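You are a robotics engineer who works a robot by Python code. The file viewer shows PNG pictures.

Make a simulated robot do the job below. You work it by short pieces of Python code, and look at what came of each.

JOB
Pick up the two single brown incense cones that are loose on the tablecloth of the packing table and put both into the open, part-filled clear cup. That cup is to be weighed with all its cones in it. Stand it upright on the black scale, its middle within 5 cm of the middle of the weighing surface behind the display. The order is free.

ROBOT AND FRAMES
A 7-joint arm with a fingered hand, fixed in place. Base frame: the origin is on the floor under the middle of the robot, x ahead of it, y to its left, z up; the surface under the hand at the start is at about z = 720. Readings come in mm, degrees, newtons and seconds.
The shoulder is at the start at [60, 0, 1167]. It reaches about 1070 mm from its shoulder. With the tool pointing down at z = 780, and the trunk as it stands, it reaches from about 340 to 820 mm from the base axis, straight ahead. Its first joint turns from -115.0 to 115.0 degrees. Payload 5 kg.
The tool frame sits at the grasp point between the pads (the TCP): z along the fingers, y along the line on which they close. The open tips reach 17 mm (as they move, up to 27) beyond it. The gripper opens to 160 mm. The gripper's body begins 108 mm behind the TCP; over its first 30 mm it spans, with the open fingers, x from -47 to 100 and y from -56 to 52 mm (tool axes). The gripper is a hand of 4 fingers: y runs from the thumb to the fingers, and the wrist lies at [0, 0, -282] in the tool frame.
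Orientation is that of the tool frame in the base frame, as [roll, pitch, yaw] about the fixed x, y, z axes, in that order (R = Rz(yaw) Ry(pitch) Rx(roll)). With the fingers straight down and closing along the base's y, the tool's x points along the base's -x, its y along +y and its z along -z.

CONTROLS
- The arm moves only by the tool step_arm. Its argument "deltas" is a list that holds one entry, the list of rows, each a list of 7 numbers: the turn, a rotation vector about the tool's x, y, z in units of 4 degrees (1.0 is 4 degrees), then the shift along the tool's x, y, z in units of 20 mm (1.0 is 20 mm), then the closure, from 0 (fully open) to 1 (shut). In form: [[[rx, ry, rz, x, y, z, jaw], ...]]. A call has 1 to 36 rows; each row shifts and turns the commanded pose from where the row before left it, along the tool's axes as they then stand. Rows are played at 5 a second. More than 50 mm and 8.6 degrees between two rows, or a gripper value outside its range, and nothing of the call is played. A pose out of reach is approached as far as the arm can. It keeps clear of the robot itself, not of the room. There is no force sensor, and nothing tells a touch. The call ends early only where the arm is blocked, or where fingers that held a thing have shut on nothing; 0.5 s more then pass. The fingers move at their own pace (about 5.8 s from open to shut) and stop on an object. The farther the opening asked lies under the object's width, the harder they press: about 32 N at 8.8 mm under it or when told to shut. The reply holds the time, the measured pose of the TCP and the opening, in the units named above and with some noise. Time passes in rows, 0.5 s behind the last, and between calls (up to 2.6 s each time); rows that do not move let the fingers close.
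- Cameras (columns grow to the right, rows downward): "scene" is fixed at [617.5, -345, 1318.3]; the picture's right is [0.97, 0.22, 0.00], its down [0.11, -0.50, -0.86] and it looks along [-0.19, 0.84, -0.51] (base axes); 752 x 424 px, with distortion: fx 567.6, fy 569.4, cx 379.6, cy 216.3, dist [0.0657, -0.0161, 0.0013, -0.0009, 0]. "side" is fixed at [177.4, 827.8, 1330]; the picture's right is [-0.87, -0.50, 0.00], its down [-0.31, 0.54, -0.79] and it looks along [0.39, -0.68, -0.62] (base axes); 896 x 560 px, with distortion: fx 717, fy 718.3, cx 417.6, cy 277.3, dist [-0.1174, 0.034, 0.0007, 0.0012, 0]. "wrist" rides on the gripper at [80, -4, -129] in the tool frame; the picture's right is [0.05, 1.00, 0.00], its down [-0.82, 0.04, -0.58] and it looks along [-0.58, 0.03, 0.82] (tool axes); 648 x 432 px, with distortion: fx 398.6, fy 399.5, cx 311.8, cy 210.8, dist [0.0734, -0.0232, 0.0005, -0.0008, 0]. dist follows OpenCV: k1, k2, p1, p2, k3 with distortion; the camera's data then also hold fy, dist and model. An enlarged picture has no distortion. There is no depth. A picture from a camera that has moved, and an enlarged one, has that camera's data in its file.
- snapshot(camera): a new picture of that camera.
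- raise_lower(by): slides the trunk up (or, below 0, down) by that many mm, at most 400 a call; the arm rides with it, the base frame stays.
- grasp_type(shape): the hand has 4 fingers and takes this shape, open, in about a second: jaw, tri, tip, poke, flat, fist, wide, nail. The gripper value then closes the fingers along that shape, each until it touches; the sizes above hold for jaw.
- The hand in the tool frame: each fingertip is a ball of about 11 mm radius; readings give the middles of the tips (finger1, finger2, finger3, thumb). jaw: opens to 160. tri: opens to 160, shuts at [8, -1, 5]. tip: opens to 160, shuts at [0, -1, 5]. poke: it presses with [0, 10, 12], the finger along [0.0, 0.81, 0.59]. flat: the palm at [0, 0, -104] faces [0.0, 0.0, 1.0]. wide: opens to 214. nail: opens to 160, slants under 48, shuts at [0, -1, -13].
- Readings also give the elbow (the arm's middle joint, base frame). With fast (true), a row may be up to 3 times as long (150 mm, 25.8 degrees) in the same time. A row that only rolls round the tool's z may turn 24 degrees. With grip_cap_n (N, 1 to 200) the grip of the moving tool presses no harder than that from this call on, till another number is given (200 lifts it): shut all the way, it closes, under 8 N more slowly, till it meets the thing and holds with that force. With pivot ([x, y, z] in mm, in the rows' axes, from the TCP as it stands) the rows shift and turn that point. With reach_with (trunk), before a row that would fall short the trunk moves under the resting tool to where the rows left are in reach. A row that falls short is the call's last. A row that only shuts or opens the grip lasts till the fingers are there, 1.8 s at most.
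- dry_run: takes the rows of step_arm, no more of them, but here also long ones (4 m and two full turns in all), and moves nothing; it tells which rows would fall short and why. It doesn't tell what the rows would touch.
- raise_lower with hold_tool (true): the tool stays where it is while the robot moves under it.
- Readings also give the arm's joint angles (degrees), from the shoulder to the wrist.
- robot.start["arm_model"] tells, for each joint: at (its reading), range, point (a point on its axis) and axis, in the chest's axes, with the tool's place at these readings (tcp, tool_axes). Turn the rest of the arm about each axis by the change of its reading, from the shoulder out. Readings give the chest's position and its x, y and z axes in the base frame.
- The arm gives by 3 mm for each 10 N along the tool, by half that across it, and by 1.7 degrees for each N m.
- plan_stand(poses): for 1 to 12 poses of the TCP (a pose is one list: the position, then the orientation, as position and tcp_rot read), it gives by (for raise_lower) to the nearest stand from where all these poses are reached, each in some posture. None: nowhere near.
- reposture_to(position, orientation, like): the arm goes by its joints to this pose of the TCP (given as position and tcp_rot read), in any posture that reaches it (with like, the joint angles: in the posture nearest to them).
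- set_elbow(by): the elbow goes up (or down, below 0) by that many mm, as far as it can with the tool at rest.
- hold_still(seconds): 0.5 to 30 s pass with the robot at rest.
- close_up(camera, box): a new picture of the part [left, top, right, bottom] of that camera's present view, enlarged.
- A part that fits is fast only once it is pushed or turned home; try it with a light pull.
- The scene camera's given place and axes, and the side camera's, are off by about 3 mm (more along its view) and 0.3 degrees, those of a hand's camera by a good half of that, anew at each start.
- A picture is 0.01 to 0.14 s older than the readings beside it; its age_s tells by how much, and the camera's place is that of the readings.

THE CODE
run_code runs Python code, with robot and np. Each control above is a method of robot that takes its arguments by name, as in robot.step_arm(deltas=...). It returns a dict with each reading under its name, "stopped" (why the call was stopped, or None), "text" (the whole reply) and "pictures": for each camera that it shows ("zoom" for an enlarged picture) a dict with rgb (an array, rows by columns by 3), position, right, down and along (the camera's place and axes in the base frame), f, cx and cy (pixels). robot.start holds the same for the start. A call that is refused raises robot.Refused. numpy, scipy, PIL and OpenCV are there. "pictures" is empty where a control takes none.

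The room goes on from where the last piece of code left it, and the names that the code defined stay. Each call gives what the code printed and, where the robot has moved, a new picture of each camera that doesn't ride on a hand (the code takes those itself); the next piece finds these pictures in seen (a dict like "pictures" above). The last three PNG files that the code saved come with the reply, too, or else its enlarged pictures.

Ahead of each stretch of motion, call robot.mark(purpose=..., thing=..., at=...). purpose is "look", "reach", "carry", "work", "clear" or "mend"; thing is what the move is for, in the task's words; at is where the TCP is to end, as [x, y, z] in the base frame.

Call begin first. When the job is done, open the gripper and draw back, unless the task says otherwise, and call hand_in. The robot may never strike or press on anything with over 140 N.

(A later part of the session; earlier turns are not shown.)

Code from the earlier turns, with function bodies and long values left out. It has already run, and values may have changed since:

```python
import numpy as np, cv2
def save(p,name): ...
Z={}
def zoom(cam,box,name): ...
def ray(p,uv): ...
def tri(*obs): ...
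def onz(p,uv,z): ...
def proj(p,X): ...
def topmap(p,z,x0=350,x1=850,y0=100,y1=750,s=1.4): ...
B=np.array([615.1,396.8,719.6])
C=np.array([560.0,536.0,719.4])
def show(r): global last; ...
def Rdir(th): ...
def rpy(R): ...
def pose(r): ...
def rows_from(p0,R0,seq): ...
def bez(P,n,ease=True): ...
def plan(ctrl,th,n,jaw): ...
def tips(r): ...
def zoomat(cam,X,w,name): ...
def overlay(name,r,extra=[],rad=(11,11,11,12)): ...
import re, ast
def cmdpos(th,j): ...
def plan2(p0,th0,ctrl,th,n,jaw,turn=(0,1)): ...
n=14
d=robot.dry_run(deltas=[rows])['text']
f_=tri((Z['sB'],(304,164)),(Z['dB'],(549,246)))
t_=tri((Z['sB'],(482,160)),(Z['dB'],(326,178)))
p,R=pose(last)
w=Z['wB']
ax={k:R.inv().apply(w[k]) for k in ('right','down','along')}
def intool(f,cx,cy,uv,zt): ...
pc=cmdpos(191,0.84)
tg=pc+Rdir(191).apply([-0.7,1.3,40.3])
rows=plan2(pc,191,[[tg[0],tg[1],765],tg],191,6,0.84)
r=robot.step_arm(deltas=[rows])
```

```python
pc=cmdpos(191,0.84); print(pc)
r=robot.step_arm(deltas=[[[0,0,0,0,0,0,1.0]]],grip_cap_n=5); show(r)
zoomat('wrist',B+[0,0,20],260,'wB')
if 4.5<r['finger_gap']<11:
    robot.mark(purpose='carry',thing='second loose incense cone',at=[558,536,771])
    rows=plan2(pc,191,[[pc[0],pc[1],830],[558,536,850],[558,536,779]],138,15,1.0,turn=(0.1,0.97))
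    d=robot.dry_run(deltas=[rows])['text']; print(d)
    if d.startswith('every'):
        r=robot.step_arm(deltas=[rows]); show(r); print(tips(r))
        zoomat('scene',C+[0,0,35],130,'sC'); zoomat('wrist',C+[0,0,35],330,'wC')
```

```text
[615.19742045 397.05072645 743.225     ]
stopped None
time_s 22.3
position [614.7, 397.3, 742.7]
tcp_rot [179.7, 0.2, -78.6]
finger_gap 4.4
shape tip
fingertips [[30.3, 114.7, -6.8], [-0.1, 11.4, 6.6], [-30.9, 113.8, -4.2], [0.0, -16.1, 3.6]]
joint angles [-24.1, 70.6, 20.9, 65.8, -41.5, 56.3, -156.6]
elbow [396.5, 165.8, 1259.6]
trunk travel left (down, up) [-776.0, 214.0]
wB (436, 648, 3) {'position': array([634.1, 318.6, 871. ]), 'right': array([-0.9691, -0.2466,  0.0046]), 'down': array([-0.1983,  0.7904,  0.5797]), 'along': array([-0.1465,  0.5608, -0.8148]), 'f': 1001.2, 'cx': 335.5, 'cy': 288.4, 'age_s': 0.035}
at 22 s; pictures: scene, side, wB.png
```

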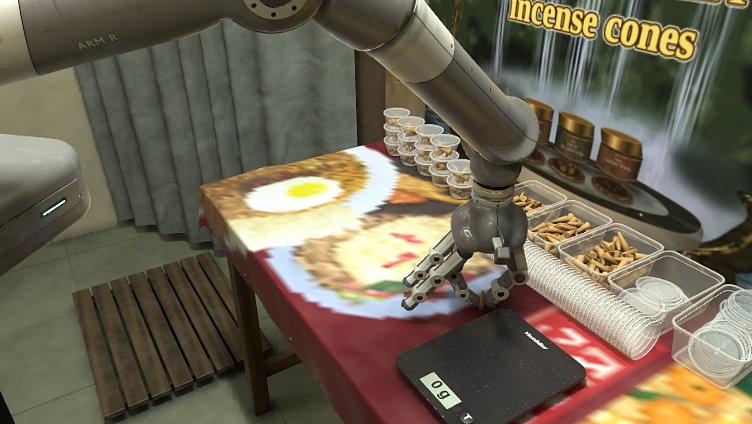

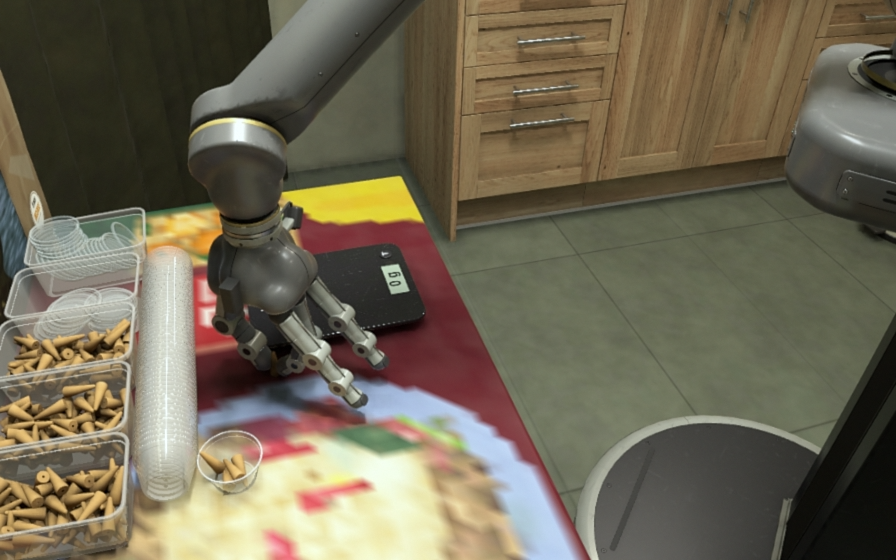

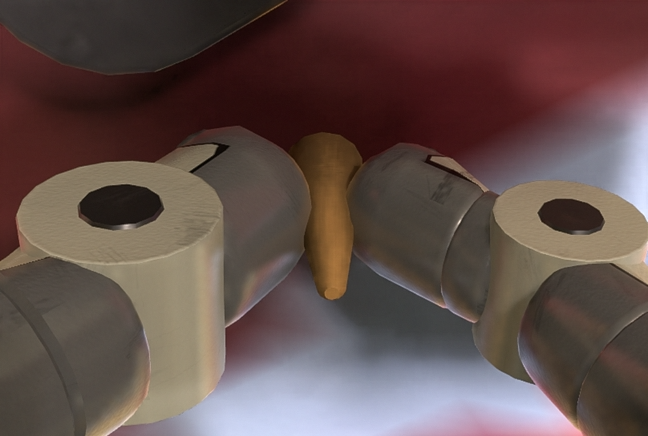

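```python
robot.mark(purpose='carry',thing='second loose incense cone',at=[558,536,771])
rows=plan2(pc,191,[[pc[0],pc[1],830],[557.5,536.5,850],[557.5,536.5,778]],138,15,1.0,turn=(0.1,0.97))
d=robot.dry_run(deltas=[rows])['text']; print(d)
if d.startswith('every'):
    r=robot.step_arm(deltas=[rows]); show(r); print(tips(r)); pc=np.array([557.5,536.5,778])
    zoomat('scene',C+[0,0,35],130,'sC'); zoomat('wrist',C+[0,0,35],330,'wC')
```

```text
every row is in reach
fingertips at the last pose, as now bent (base frame): [[451.0, 591.0, 786.0], [549.0, 544.0, 772.0], [493.0, 635.0, 784.0], [569.0, 526.0, 774.0]]
stopped None
time_s 25.7
position [556.8, 539.1, 778.3]
tcp_rot [179.8, -0.2, -131.5]
finger_gap 4.4
shape tip
fingertips [[29.8, 99.8, 1.9], [-0.1, 11.4, 6.6], [-30.3, 106.4, -0.3], [0.0, -16.1, 3.6]]
joint angles [-41.7, 73.8, 12.8, 49.8, -32.8, 67.9, -103.9]
elbow [339.8, 261.4, 1239.0]
trunk travel left (down, up) [-776.0, 214.0]
[[462.3 582.9 776.9]
 [548.3 546.7 771.7]
 [497.2 632.3 778.9]
 [568.8 528.4 774.6]]
sC (421, 752, 3) {'position': array([ 617.5, -345. , 1318.3]), 'right': array([0.9745, 0.2244, 0.    ]), 'down': array([ 0.1141, -0.4954, -0.8612]), 'along': array([-0.1933,  0.8392, -0.5083]), 'f': 3285.0, 'cx': -70.6, 'cy': 76.7, 'age_s': 0.085}
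wC (436, 648, 3) {'position': array([507.7, 474.3, 905.3]), 'right': array([-0.7813,  0.6242,  0.0055]), 'down': array([0.5133, 0.6373, 0.5747]), 'along': array([ 0.3552,  0.4518, -0.8183]), 'f': 792.8, 'cx': 338.6, 'cy': 313.4, 'age_s': 0.022}
at 26 s; pictures: scene, side, sC.png, wC.png
```

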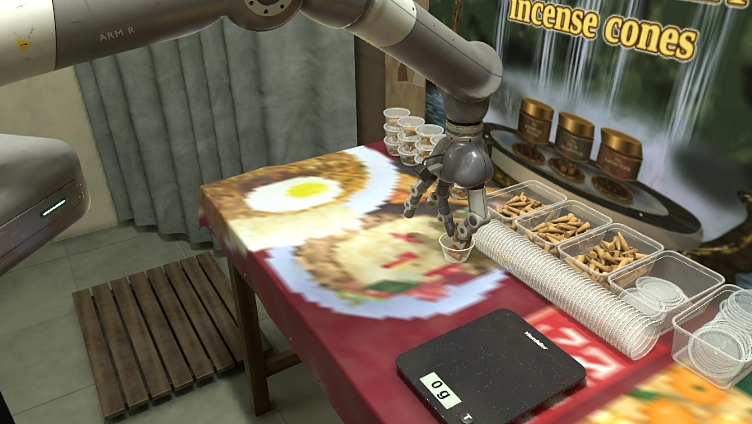

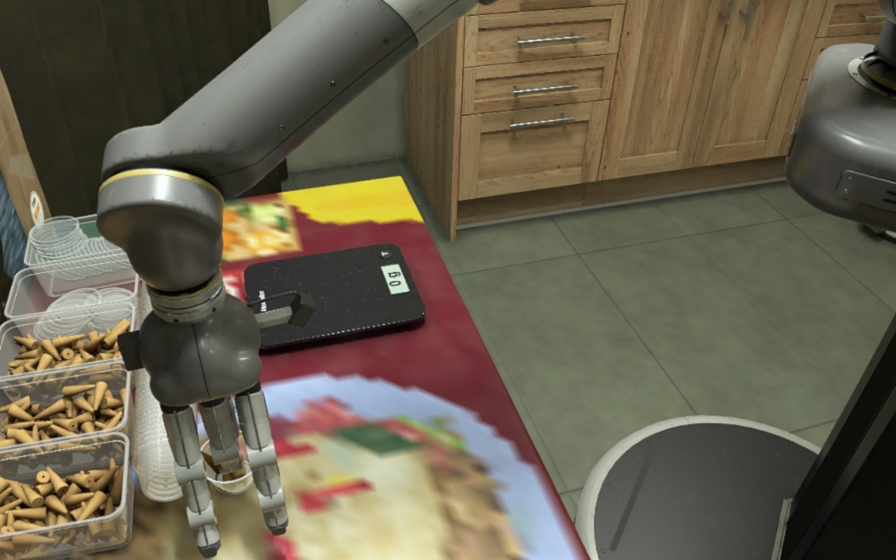

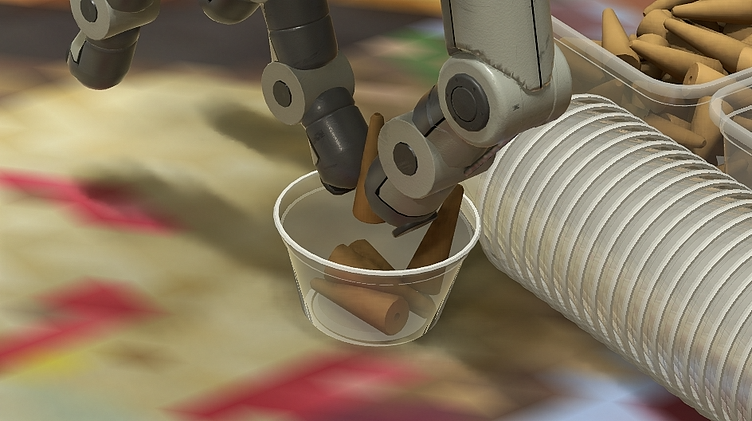

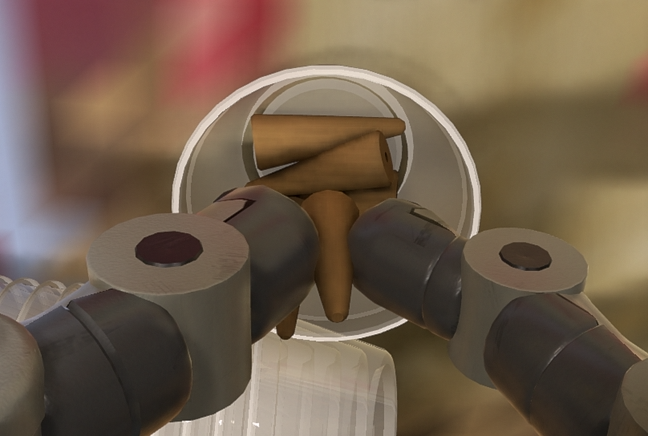

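```python
print('first cone tip',tri((Z['sC'],(459,187)),(Z['wC'],(286,335))))
tg=pc+Rdir(138).apply([1.0,0,7])
rows=plan2(pc,138,[tg],138,2,1.0)+[[0,0,0,0,0,0,0.885],[0,0,0,0,0,0,0.885]]
r=robot.step_arm(deltas=[rows]); show(r); print(tips(r)); pc=tg
zoomat('scene',C+[0,0,35],130,'sC'); zoomat('wrist',C+[0,0,35],330,'wC')
```

```text
first cone tip (array([584.3, 552.4, 757.6]), [0.8, 0.8])
stopped None
time_s 27.8
position [556.7, 534.8, 770.8]
tcp_rot [179.7, -0.2, -131.5]
finger_gap 17.2
shape tip
fingertips [[29.3, 123.5, -14.3], [-0.1, 19.1, 6.9], [-29.9, 120.0, -10.6], [-0.4, -21.9, 4.1]]
joint angles [-41.6, 74.2, 12.8, 50.1, -32.7, 67.0, -103.6]
elbow [342.1, 261.0, 1235.5]
trunk travel left (down, up) [-776.0, 214.0]
[[444.9 594.7 785.8]
 [542.4 547.5 764. ]
 [486.7 636.7 781.9]
 [573.3 520.6 766.6]]
sC (421, 752, 3) {'position': array([ 617.5, -345. , 1318.3]), 'right': array([0.9745, 0.2244, 0.    ]), 'down': array([ 0.1141, -0.4954, -0.8612]), 'along': array([-0.1933,  0.8392, -0.5083]), 'f': 3285.0, 'cx': -70.6, 'cy': 76.7, 'age_s': 0.071}
wC (436, 648, 3) {'position': array([506.9, 472.5, 899.3]), 'right': array([-0.7798,  0.626 ,  0.005 ]), 'down': array([0.5149, 0.6367, 0.5741]), 'along': array([ 0.3562,  0.4502, -0.8188]), 'f': 792.4, 'cx': 334.7, 'cy': 291.9, 'age_s': 0.042}
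at 28 s; pictures: scene, side, sC.png, wC.png
```

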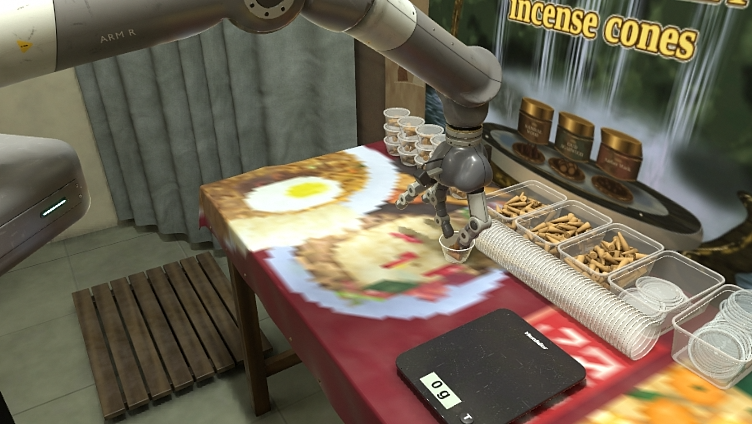

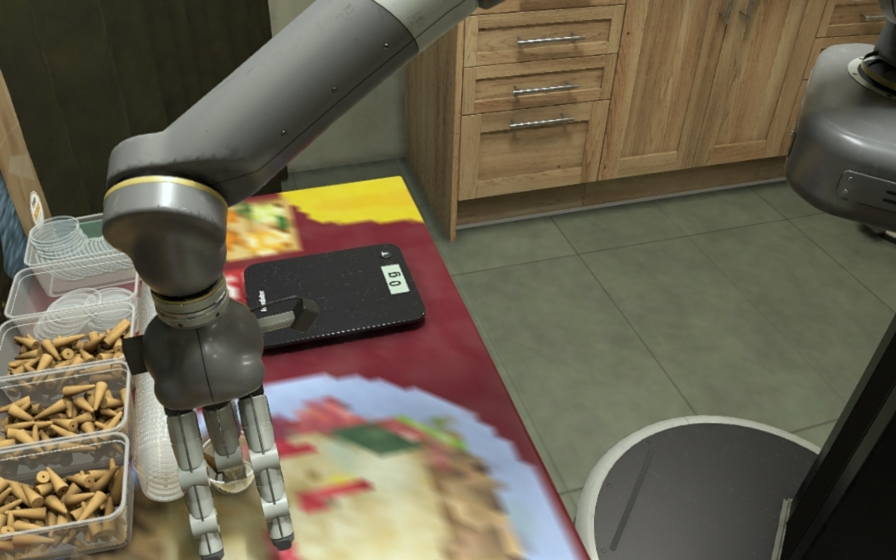

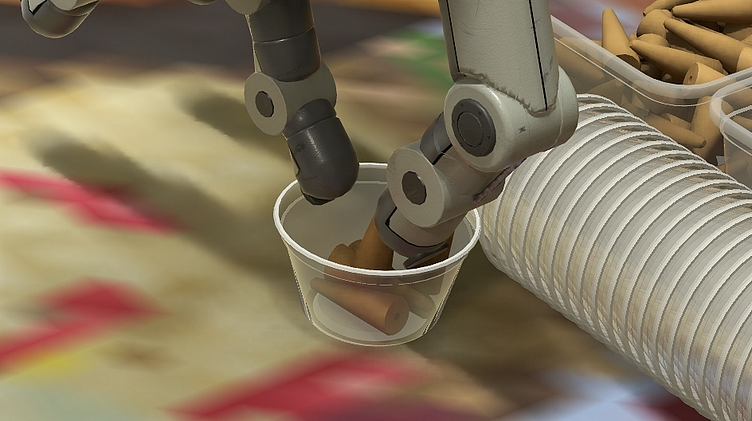

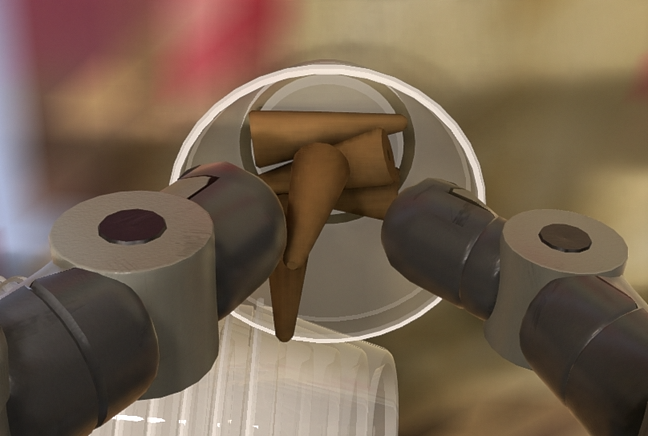

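```python
for uv in [(169,200),(486,200),(328,63),(328,343)]: print(intool(792.4,334.7,291.9,uv,771-752.6))
robot.mark(purpose='reach',thing='open, part-filled clear cup',at=[559,537,746])
z=[776,781,783]; js=[0.87,0.84,0.80]
seq=[([pc[0]+(559-pc[0])*(i+1)/3,pc[1]+(537-pc[1])*(i+1)/3,z[i]],Rdir(138),js[i]) for i in range(3)]
rows=rows_from(pc,Rdir(138),seq)+[[0,0,0,0,0,0,0.49]]
r=robot.step_arm(deltas=[rows]); show(r); print(tips(r)); pc=np.array([559,537,783.])
zoomat('scene',C+[0,0,35],150,'sC'); zoomat('side',C+[0,0,35],200,'dC'); zoomat('wrist',C+[0,0,35],380,'wC')
```

```text
[ -1.7 -34.8  18.4]
[ 1.7 31.7 18.4]
[29.2 -2.8 18.4]
[-38.5   0.3  18.4]
stopped None
time_s 29.4
position [557.9, 537.7, 783.6]
tcp_rot [179.7, -0.2, -131.5]
finger_gap 80.8
shape tip
fingertips [[29.3, 123.5, -14.3], [-0.3, 50.9, 7.0], [-30.6, 124.7, -14.7], [0.0, -53.1, 3.9]]
joint angles [-41.6, 73.4, 12.8, 49.8, -32.9, 68.3, -104.1]
elbow [341.2, 260.3, 1241.4]
trunk travel left (down, up) [-776.0, 214.0]
[[446.1 597.6 798.6]
 [519.9 571.7 776.9]
 [484.9 643.2 798.8]
 [597.6 502.5 779.4]]
sC (421, 752, 3) {'position': array([ 617.5, -345. , 1318.3]), 'right': array([0.9745, 0.2244, 0.    ]), 'down': array([ 0.1141, -0.4954, -0.8612]), 'along': array([-0.1933,  0.8392, -0.5083]), 'f': 2856.4, 'cx': -12.0, 'cy': 96.5, 'age_s': 0.123}
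dC (563, 896, 3) {'position': array([ 177.4,  827.8, 1330. ]), 'right': array([-0.8683, -0.496 ,  0.    ]), 'down': array([-0.3068,  0.5371, -0.7857]), 'along': array([ 0.3897, -0.6823, -0.6185]), 'f': 3060.3, 'cx': 1274.8, 'cy': -495.5, 'age_s': 0.075}
wC (436, 648, 3) {'position': array([508.3, 473.7, 911.2]), 'right': array([-0.78  ,  0.6257,  0.0046]), 'down': array([0.5142, 0.6369, 0.5744]), 'along': array([ 0.3564,  0.4504, -0.8186]), 'f': 690.7, 'cx': 331.5, 'cy': 311.8, 'age_s': 0.027}
at 29 s; pictures: scene, side, sC.png, dC.png, wC.png
```

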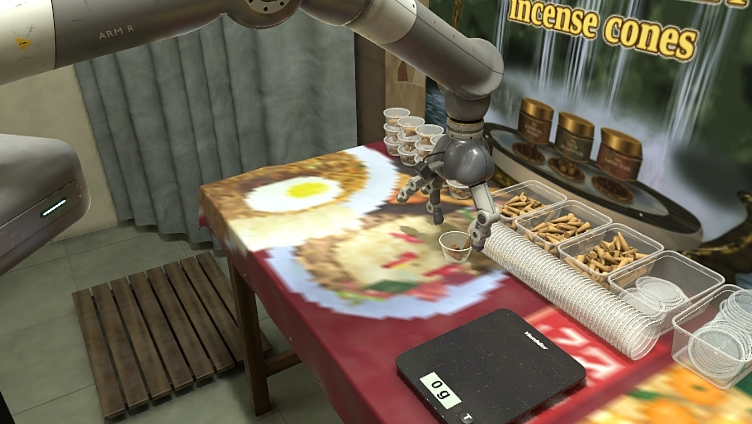

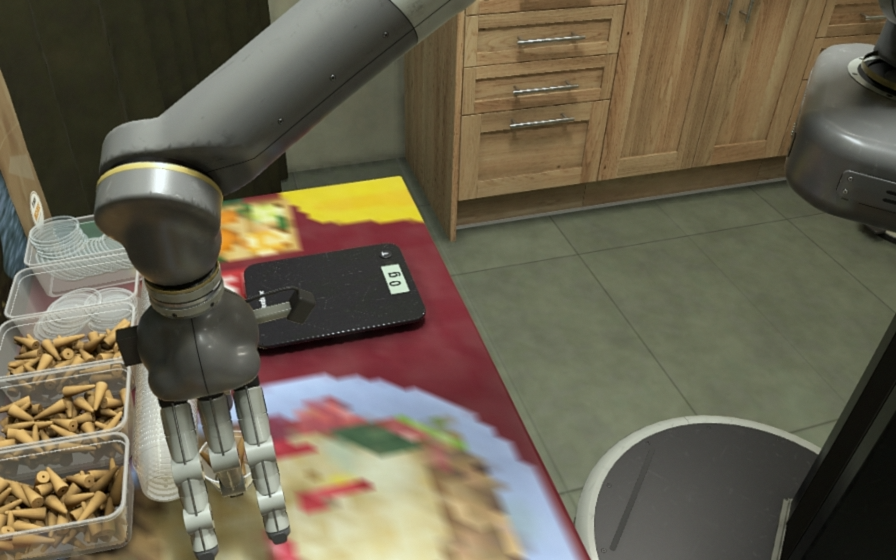

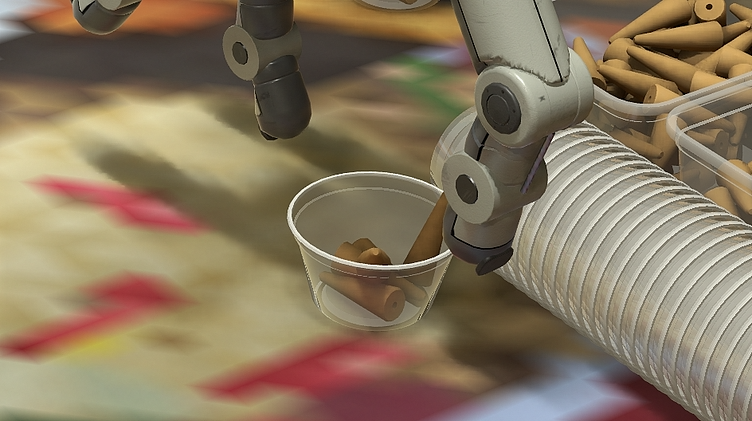

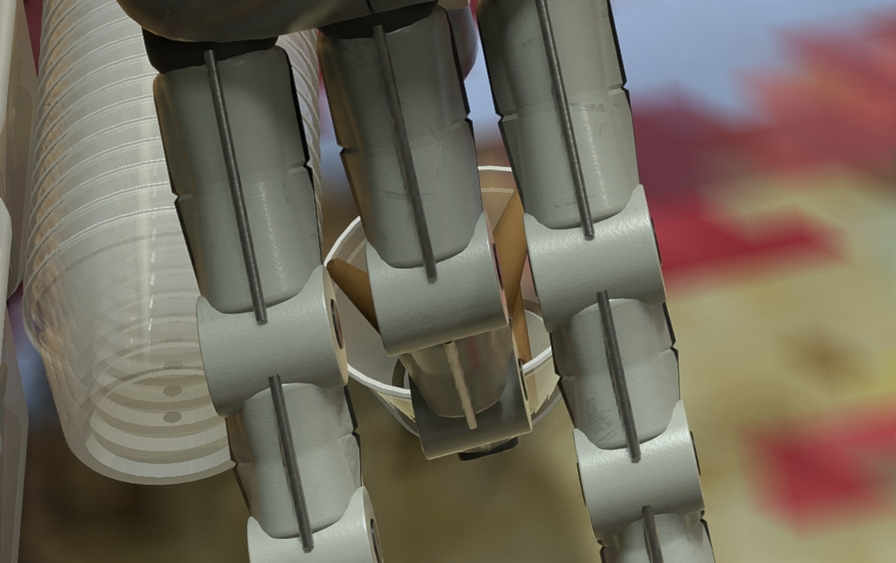

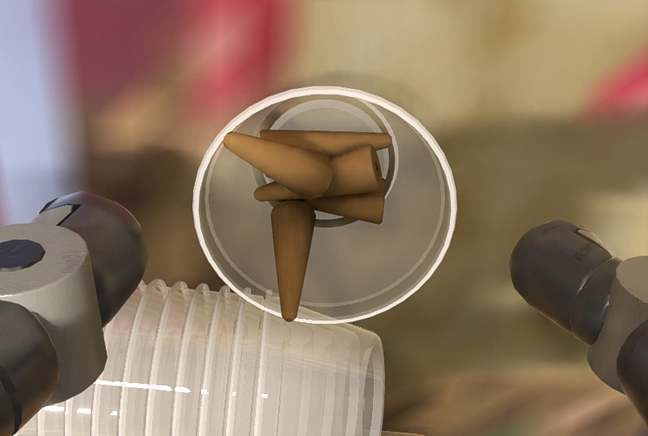

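```python
from scipy.optimize import least_squares
def fitrim(p,z,c0,tool=True):
    cam=dict(position=np.array([80,-4,-129.]),f=p['f'],cx=p['cx'],cy=p['cy'],**ax) if tool else p
    g=cv2.GaussianBlur(np.asarray(p['rgb']).astype(np.float32).min(2),(0,0),1.2)
    from scipy.ndimage import map_coordinates
    t=np.linspace(0,2*np.pi,120); best=[]
    for dx in np.arange(-6,6.1,0.4):
        for dy in np.arange(-6,6.1,0.4):
            for ra in np.arange(30.6,34,0.4):
                uv=proj(cam,np.stack([c0[0]+dx+ra*np.cos(t),c0[1]+dy+ra*np.sin(t),np.full(120,z)],1))
                best.append((map_coordinates(g,[uv[:,1],uv[:,0]],order=1).mean(),c0[0]+dx,c0[1]+dy,ra))
    return np.round(max(best),1)
for zt in (28,29.5,31): print(zt,fitrim(Z['wC'],zt,(-2,-1)))
print(fitrim(Z['sC'],752.6,C,False), fitrim(Z['s2'],752.6,C,False), fitrim(Z['d2'],752.6,C,False))
print(cmdpos(138.4,0.49))
print(intool(690.7,331.5,311.8,(146,252),4),intool(690.7,331.5,311.8,(510,262),7))
```

```text
28 [200.9  -1.2  -1.8  32.6]
29.5 [202.6  -2.4  -1.8  32.6]
31 [203.4  -3.2  -1.8  33. ]
[153.6 559.6 535.6  31.4] [190.7 559.2 536.4  31.8] [196.4 561.6 535.2  31.8]
[558.47401208 537.36941869 783.725     ]
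[  0.7 -41.3   4. ] [ 0.5 40.9  7. ]
at 29 s; pictures: scene, side
```

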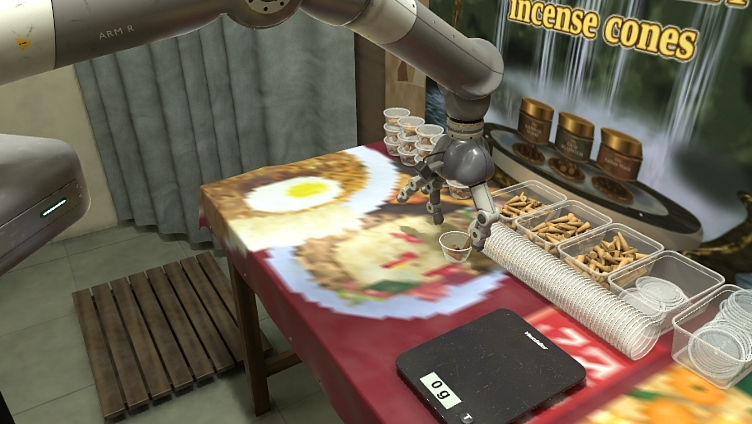

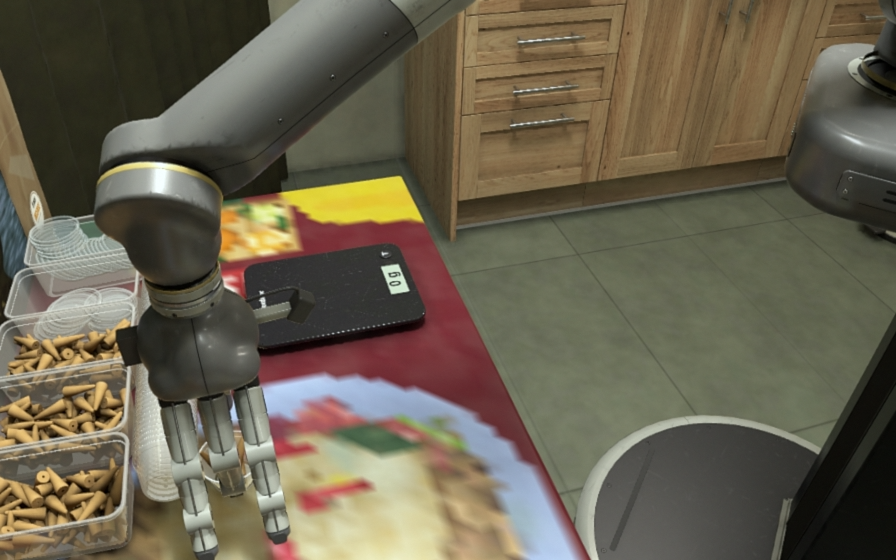

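```python
TH=138.4
pc=cmdpos(TH,0.49); tg=pc+Rdir(TH).apply([-1.2,-1.6,37])
rows=plan2(pc,TH,[[tg[0],tg[1],770],tg],TH,6,0.49)
r=robot.step_arm(deltas=[rows]); show(r); print(tips(r)); pc=tg; print(pc)
zoomat('scene',C+[0,0,25],150,'sC'); zoomat('wrist',C+[0,0,25],400,'wC')
for zt in (-8,-6): print(zt,fitrim(Z['wC'],zt,(0,0)))
```

```text
stopped None
time_s 31.1
position [559.3, 536.8, 746.8]
tcp_rot [179.7, -0.2, -131.5]
finger_gap 81.0
shape tip
fingertips [[29.3, 123.5, -14.3], [-0.3, 50.9, 7.0], [-30.6, 124.7, -14.7], [0.0, -53.1, 3.9]]
joint angles [-41.9, 77.8, 12.7, 46.3, -32.9, 67.2, -104.1]
elbow [342.1, 263.6, 1211.3]
trunk travel left (down, up) [-776.0, 214.0]
[[447.5 596.7 761.8]
 [521.3 570.8 740.1]
 [486.3 642.3 762. ]
 [599.  501.6 742.6]]
[560.46720048 537.20449445 746.725     ]
sC (421, 752, 3) {'position': array([ 617.5, -345. , 1318.3]), 'right': array([0.9745, 0.2244, 0.    ]), 'down': array([ 0.1141, -0.4954, -0.8612]), 'along': array([-0.1933,  0.8392, -0.5083]), 'f': 2856.4, 'cx': -7.0, 'cy': 71.6, 'age_s': 0.108}
wC (436, 648, 3) {'position': array([511.4, 474.1, 877.2]), 'right': array([-0.7807,  0.6248,  0.0054]), 'down': array([0.5141, 0.6373, 0.5741]), 'along': array([ 0.3553,  0.4511, -0.8188]), 'f': 656.6, 'cx': 324.8, 'cy': 269.3, 'age_s': 0.045}
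-8 [196.9   0.4   0.   32.6]
-6 [197.6  -0.8   0.   33. ]
at 31 s; pictures: scene, side, sC.png, wC.png
```

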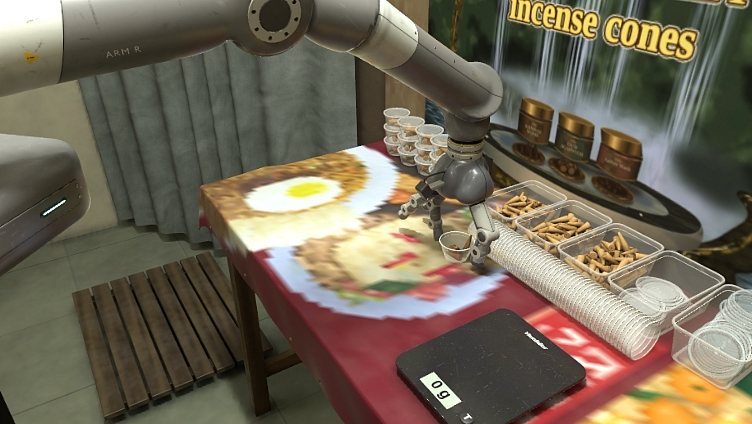

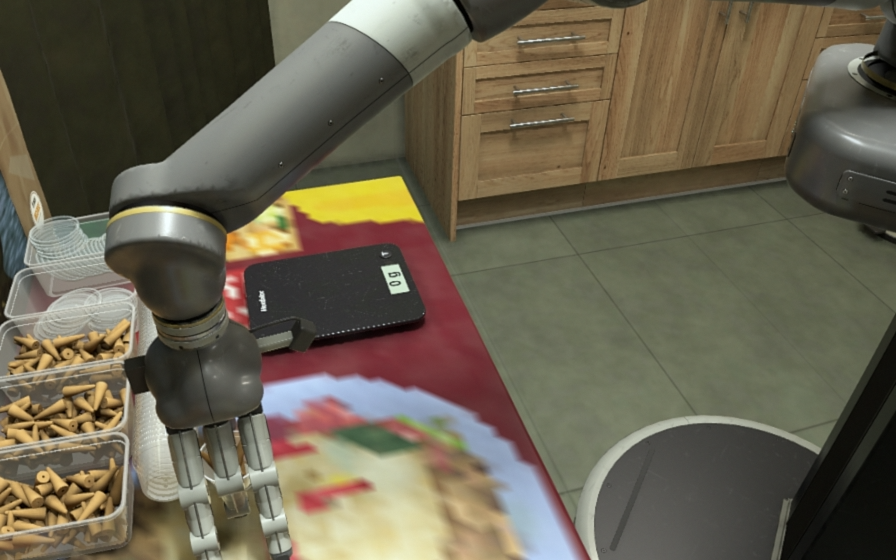

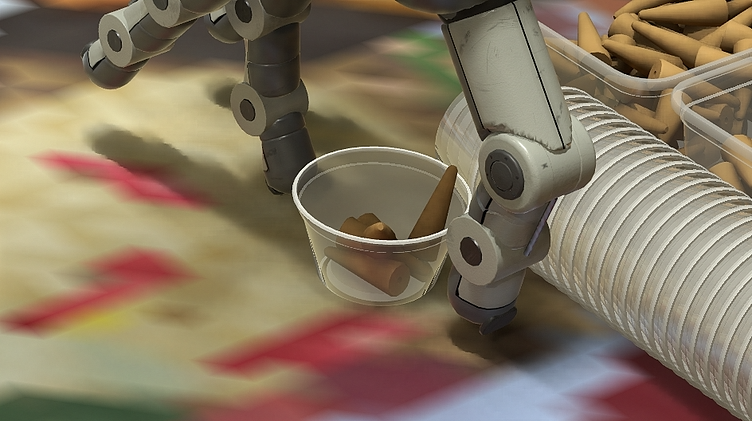

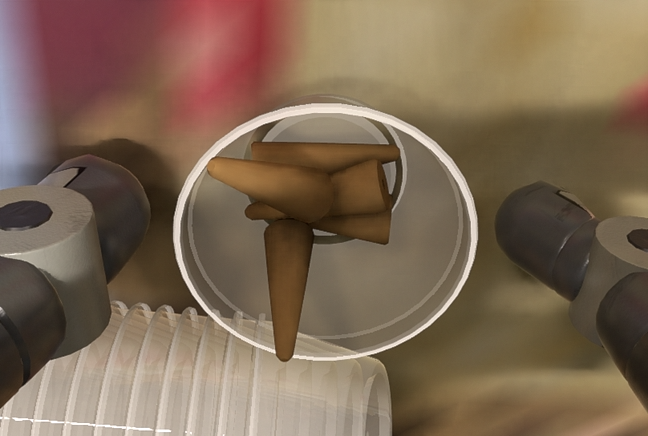

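```python
r=robot.step_arm(deltas=[[[0,0,0,0,0,0,1.0]]],grip_cap_n=4); show(r)
zoomat('scene',C+[0,0,25],150,'sC'); zoomat('wrist',C+[0,0,25],400,'wC')
for zt in (-8,-6): print(zt,fitrim(Z['wC'],zt,(0,0)))
```

```text
stopped None
time_s 33.0
position [559.4, 536.9, 746.4]
tcp_rot [179.7, -0.2, -131.5]
finger_gap 51.1
shape tip
fingertips [[30.1, 112.7, -6.1], [0.3, 34.8, 7.1], [-30.5, 113.1, -5.7], [0.0, -41.0, 3.9]]
joint angles [-41.9, 77.9, 12.7, 46.2, -32.9, 67.2, -104.1]
elbow [340.9, 265.9, 1210.0]
trunk travel left (down, up) [-776.0, 214.0]
sC (421, 752, 3) {'position': array([ 617.5, -345. , 1318.3]), 'right': array([0.9745, 0.2244, 0.    ]), 'down': array([ 0.1141, -0.4954, -0.8612]), 'along': array([-0.1933,  0.8392, -0.5083]), 'f': 2856.4, 'cx': -7.0, 'cy': 71.6, 'age_s': 0.077}
wC (436, 648, 3) {'position': array([511.4, 474.2, 876.8]), 'right': array([-0.7808,  0.6247,  0.0054]), 'down': array([0.5138, 0.6372, 0.5744]), 'along': array([ 0.3555,  0.4512, -0.8186]), 'f': 656.6, 'cx': 324.8, 'cy': 267.6, 'age_s': 0.048}
-8 [184.9  -0.4   0.   32.6]
-6 [190.3  -1.6   0.4  33. ]
at 33 s; pictures: scene, side, sC.png, wC.png
```

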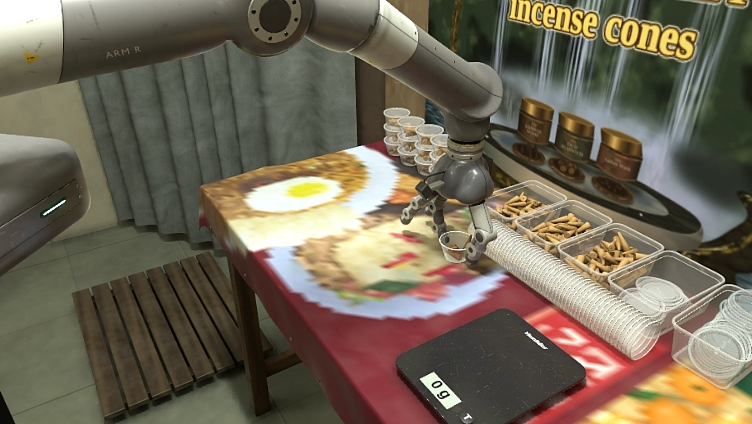

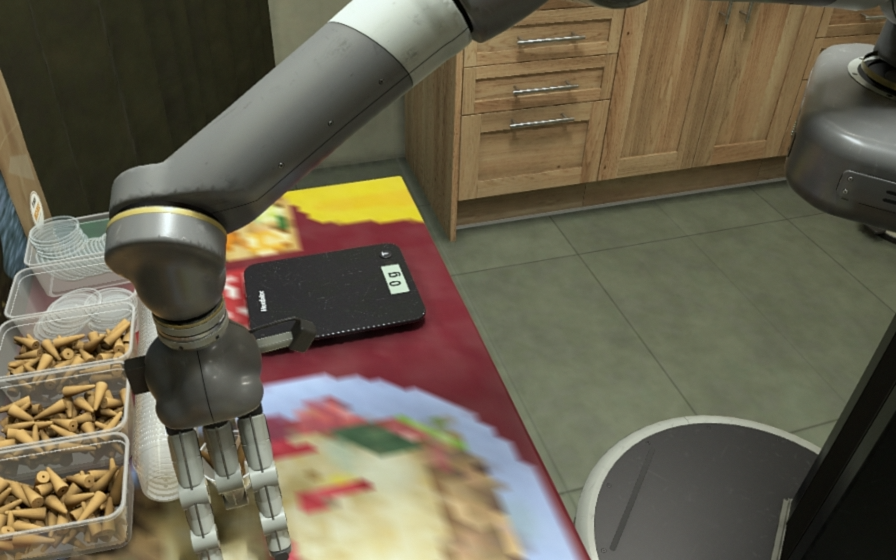

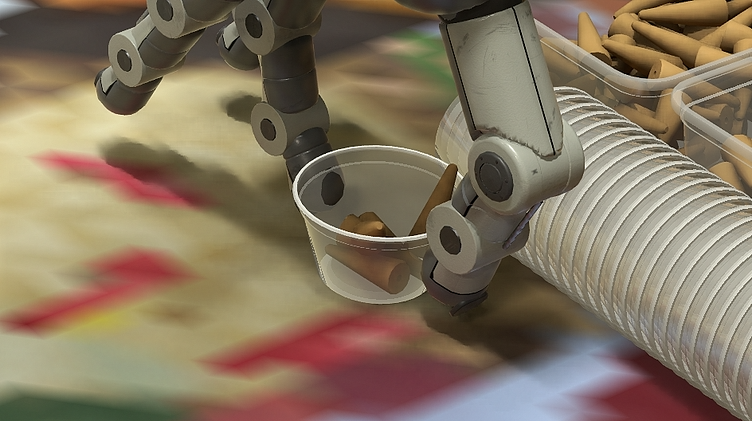

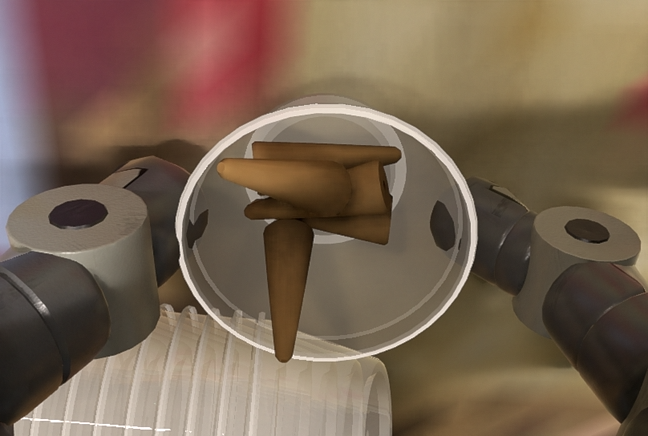

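```python
S=np.array([650,272,738.6])
robot.mark(purpose='carry',thing='clear cup with the cones',at=[650,272,766])
tg=np.array([650,272,773.])
rows=plan2(pc,TH,[[pc[0]-5,pc[1]-5,825],[650,272,850],tg],TH,22,1.0)
d=robot.dry_run(deltas=[rows])['text']; print(d)
if d.startswith('every'):
    r=robot.step_arm(deltas=[rows]); show(r); print(tips(r)); pc=tg
    zoomat('scene',S+[0,0,25],170,'sS'); zoomat('side',S+[0,0,25],170,'dS'); zoomat('wrist',S+[0,0,30],400,'wS')
    for zt in (-8,-6): print(zt,fitrim(Z['wS'],zt,(0,0)))
```

```text
every row is in reach
fingertips at the last pose, as now bent (base frame): [[545.0, 325.0, 778.0], [623.0, 295.0, 764.0], [585.0, 369.0, 778.0], [679.0, 245.0, 767.0]]
stopped None
time_s 37.8
position [647.9, 272.1, 770.2]
tcp_rot [179.7, -0.2, -131.5]
finger_gap 49.9
shape tip
fingertips [[29.4, 106.0, -1.8], [-0.2, 34.0, 7.2], [-30.1, 105.9, -0.8], [0.3, -39.1, 3.5]]
joint angles [-16.7, 61.9, 12.7, 77.0, -29.4, 50.3, -116.8]
elbow [401.6, 114.3, 1314.4]
trunk travel left (down, up) [-776.0, 214.0]
[[549.  320.3 772.7]
 [622.5 294.8 763.2]
 [588.5 364.8 771.4]
 [677.  246.  766.5]]
sS (421, 752, 3) {'position': array([ 617.5, -345. , 1318.3]), 'right': array([0.9745, 0.2244, 0.    ]), 'down': array([ 0.1141, -0.4954, -0.8612]), 'along': array([-0.1933,  0.8392, -0.5083]), 'f': 2533.2, 'cx': -165.9, 'cy': -346.6, 'age_s': 0.066}
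dS (563, 896, 3) {'position': array([ 177.4,  827.8, 1330. ]), 'right': array([-0.8683, -0.496 ,  0.    ]), 'down': array([-0.3068,  0.5371, -0.7857]), 'along': array([ 0.3897, -0.6823, -0.6185]), 'f': 3737.4, 'cx': 1003.3, 'cy': 278.1, 'age_s': 0.085}
wS (436, 648, 3) {'position': array([598. , 209. , 900.5]), 'right': array([-0.7813,  0.6242,  0.0045]), 'down': array([0.5133, 0.6383, 0.5737]), 'along': array([ 0.3552,  0.4505, -0.8191]), 'f': 656.6, 'cx': 332.6, 'cy': 256.4, 'age_s': 0.037}
-8 [194.6  -0.8  -0.4  33. ]
-6 [197.1  -2.   -0.4  33.4]
at 38 s; pictures: scene, side, sS.png, dS.png, wS.png
```

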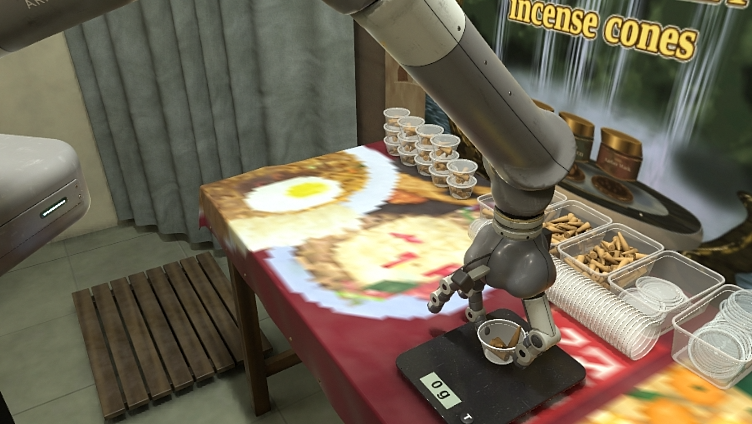

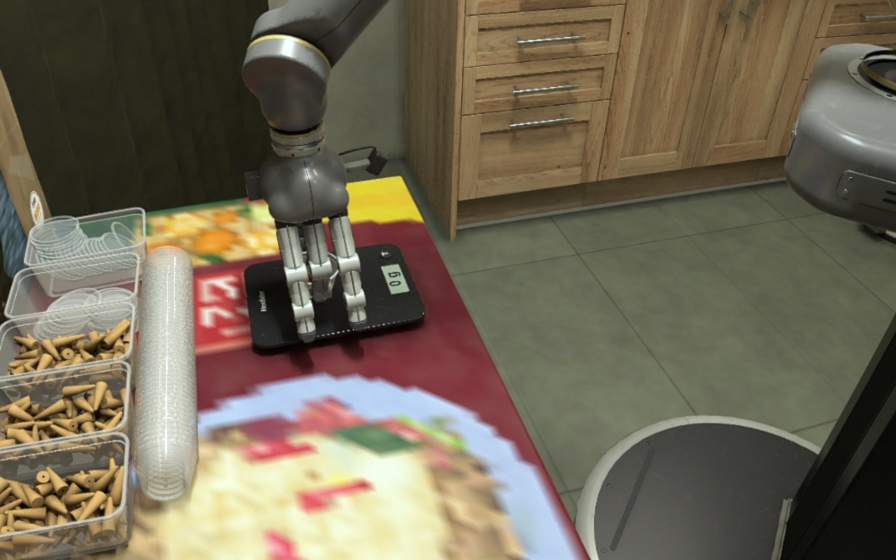

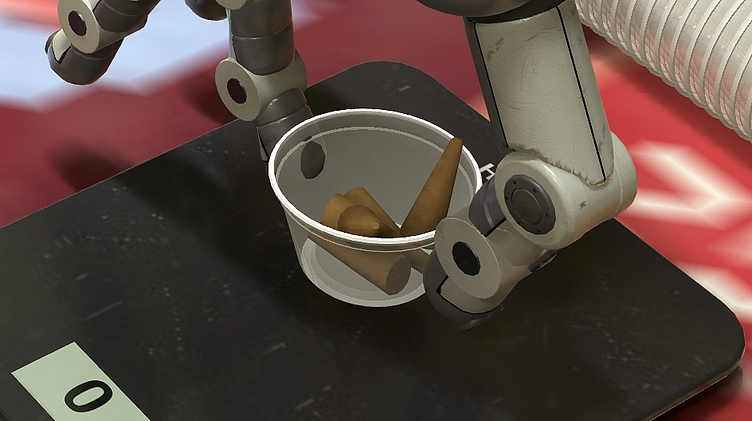

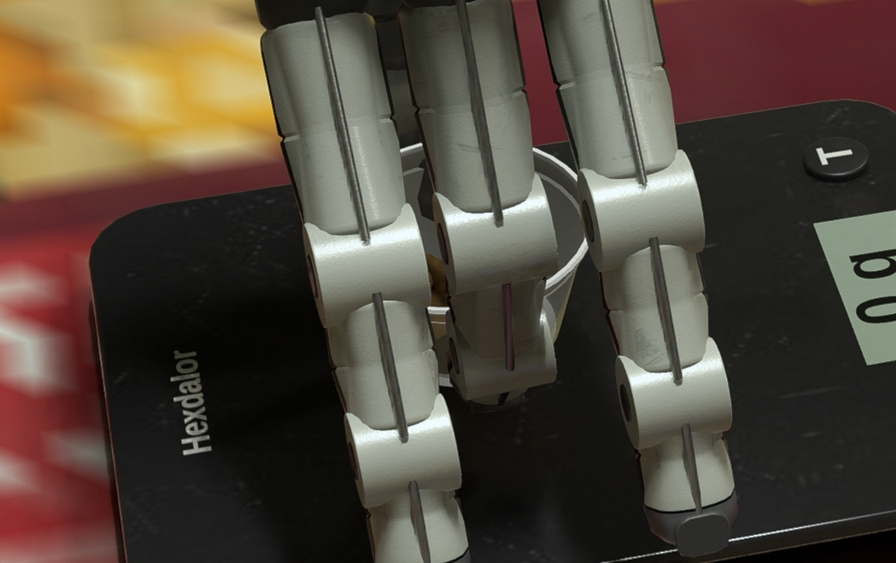

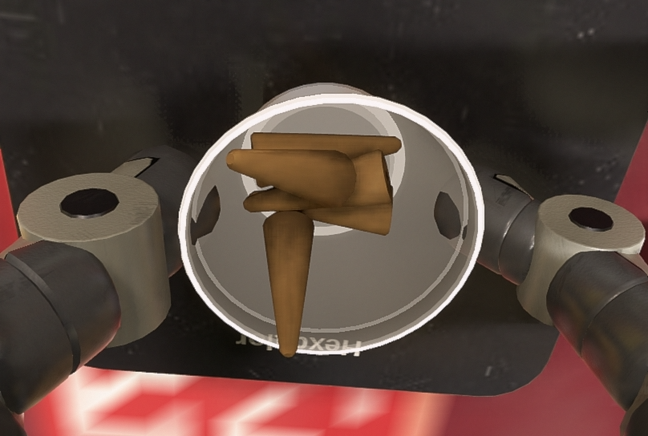

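```python
def fit3(obs,c0):
    def res(c):
        return [np.linalg.norm((lambda o,d:o+d*(c[2]-o[2])/d[2])(*ray(p,uv))[:2]-c[:2])-31.6 for p,uv in obs]
    s=least_squares(res,c0); return s.x.round(1),np.round(s.fun,1)
sS,dS=Z['sS'],Z['dS']
print(fit3([(sS,u) for u in [(270,165),(365,110),(390,242),(479,180),(300,215)]]+[(dS,u) for u in [(410,147),(540,151),(578,185),(583,245),(560,277),(437,311)]],[648,272,779]))
print(fit3([(Z['s2'],u) for u in [(232,180),(478,188),(350,114),(360,246)]]+[(Z['d2'],u) for u in [(252,300),(647,225),(490,104),(400,419)]],[560,536,753]))
print(cmdpos(TH,1.0))
```

```text
(array([647.1, 269.5, 782.2]), array([ 0.2, -1.9, -1.7,  0.3,  0. ,  3.1,  1.7, -0.8, -0.1,  2. ,  2.8]))
(array([560. , 535.5, 753.3]), array([ 0.8, -0.4, -0.2,  0. ,  1. , -0.3,  0.5,  0. ]))
[649.06157235 271.81284509 771.275     ]
at 38 s; pictures: scene, side
```

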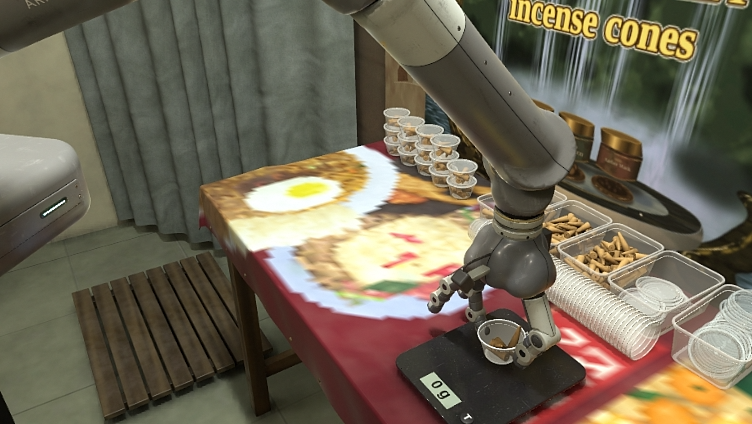

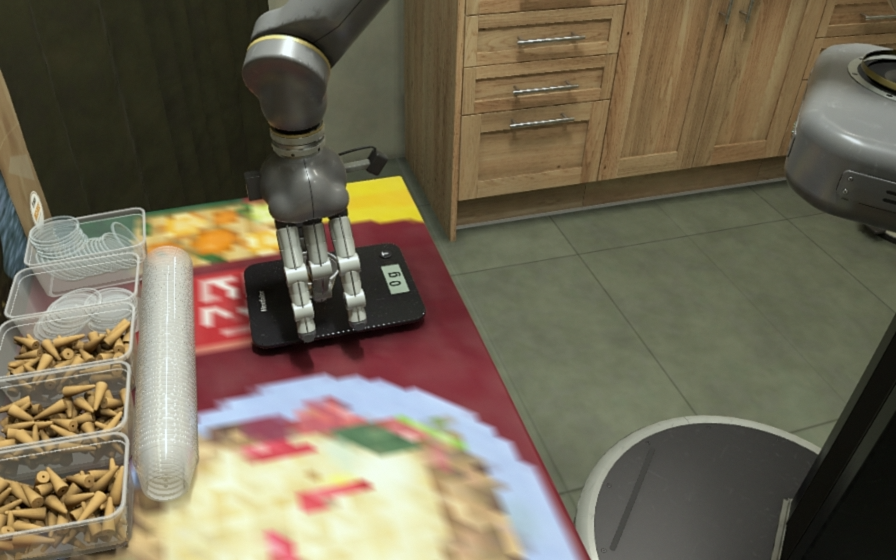

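```python
r=robot.step_arm(deltas=[[[0,0,0,0,0,d/20,1.0] for d in (3,2.5,1.5)]]); show(r)
zoomat('scene',S+[-20,-20,15],200,'sS'); zoomat('side',S+[-20,-20,15],220,'dS')
```

```text
stopped None
time_s 38.7
position [648.2, 270.7, 763.7]
tcp_rot [179.7, -0.2, -131.5]
finger_gap 49.9
shape tip
fingertips [[29.4, 106.0, -1.8], [-0.2, 34.0, 7.2], [-30.1, 105.9, -0.8], [0.3, -39.1, 3.5]]
joint angles [-16.7, 62.7, 12.6, 76.6, -29.4, 49.8, -116.6]
elbow [401.2, 113.0, 1309.5]
trunk travel left (down, up) [-776.0, 214.0]
sS (421, 752, 3) {'position': array([ 617.5, -345. , 1318.3]), 'right': array([0.9745, 0.2244, 0.    ]), 'down': array([ 0.1141, -0.4954, -0.8612]), 'along': array([-0.1933,  0.8392, -0.5083]), 'f': 2153.0, 'cx': -20.5, 'cy': -313.0, 'age_s': 0.1}
dS (563, 896, 3) {'position': array([ 177.4,  827.8, 1330. ]), 'right': array([-0.8683, -0.496 ,  0.    ]), 'down': array([-0.3068,  0.5371, -0.7857]), 'along': array([ 0.3897, -0.6823, -0.6185]), 'f': 2892.0, 'cx': 789.3, 'cy': 268.8, 'age_s': 0.12}
at 39 s; pictures: scene, side, sS.png, dS.png
```

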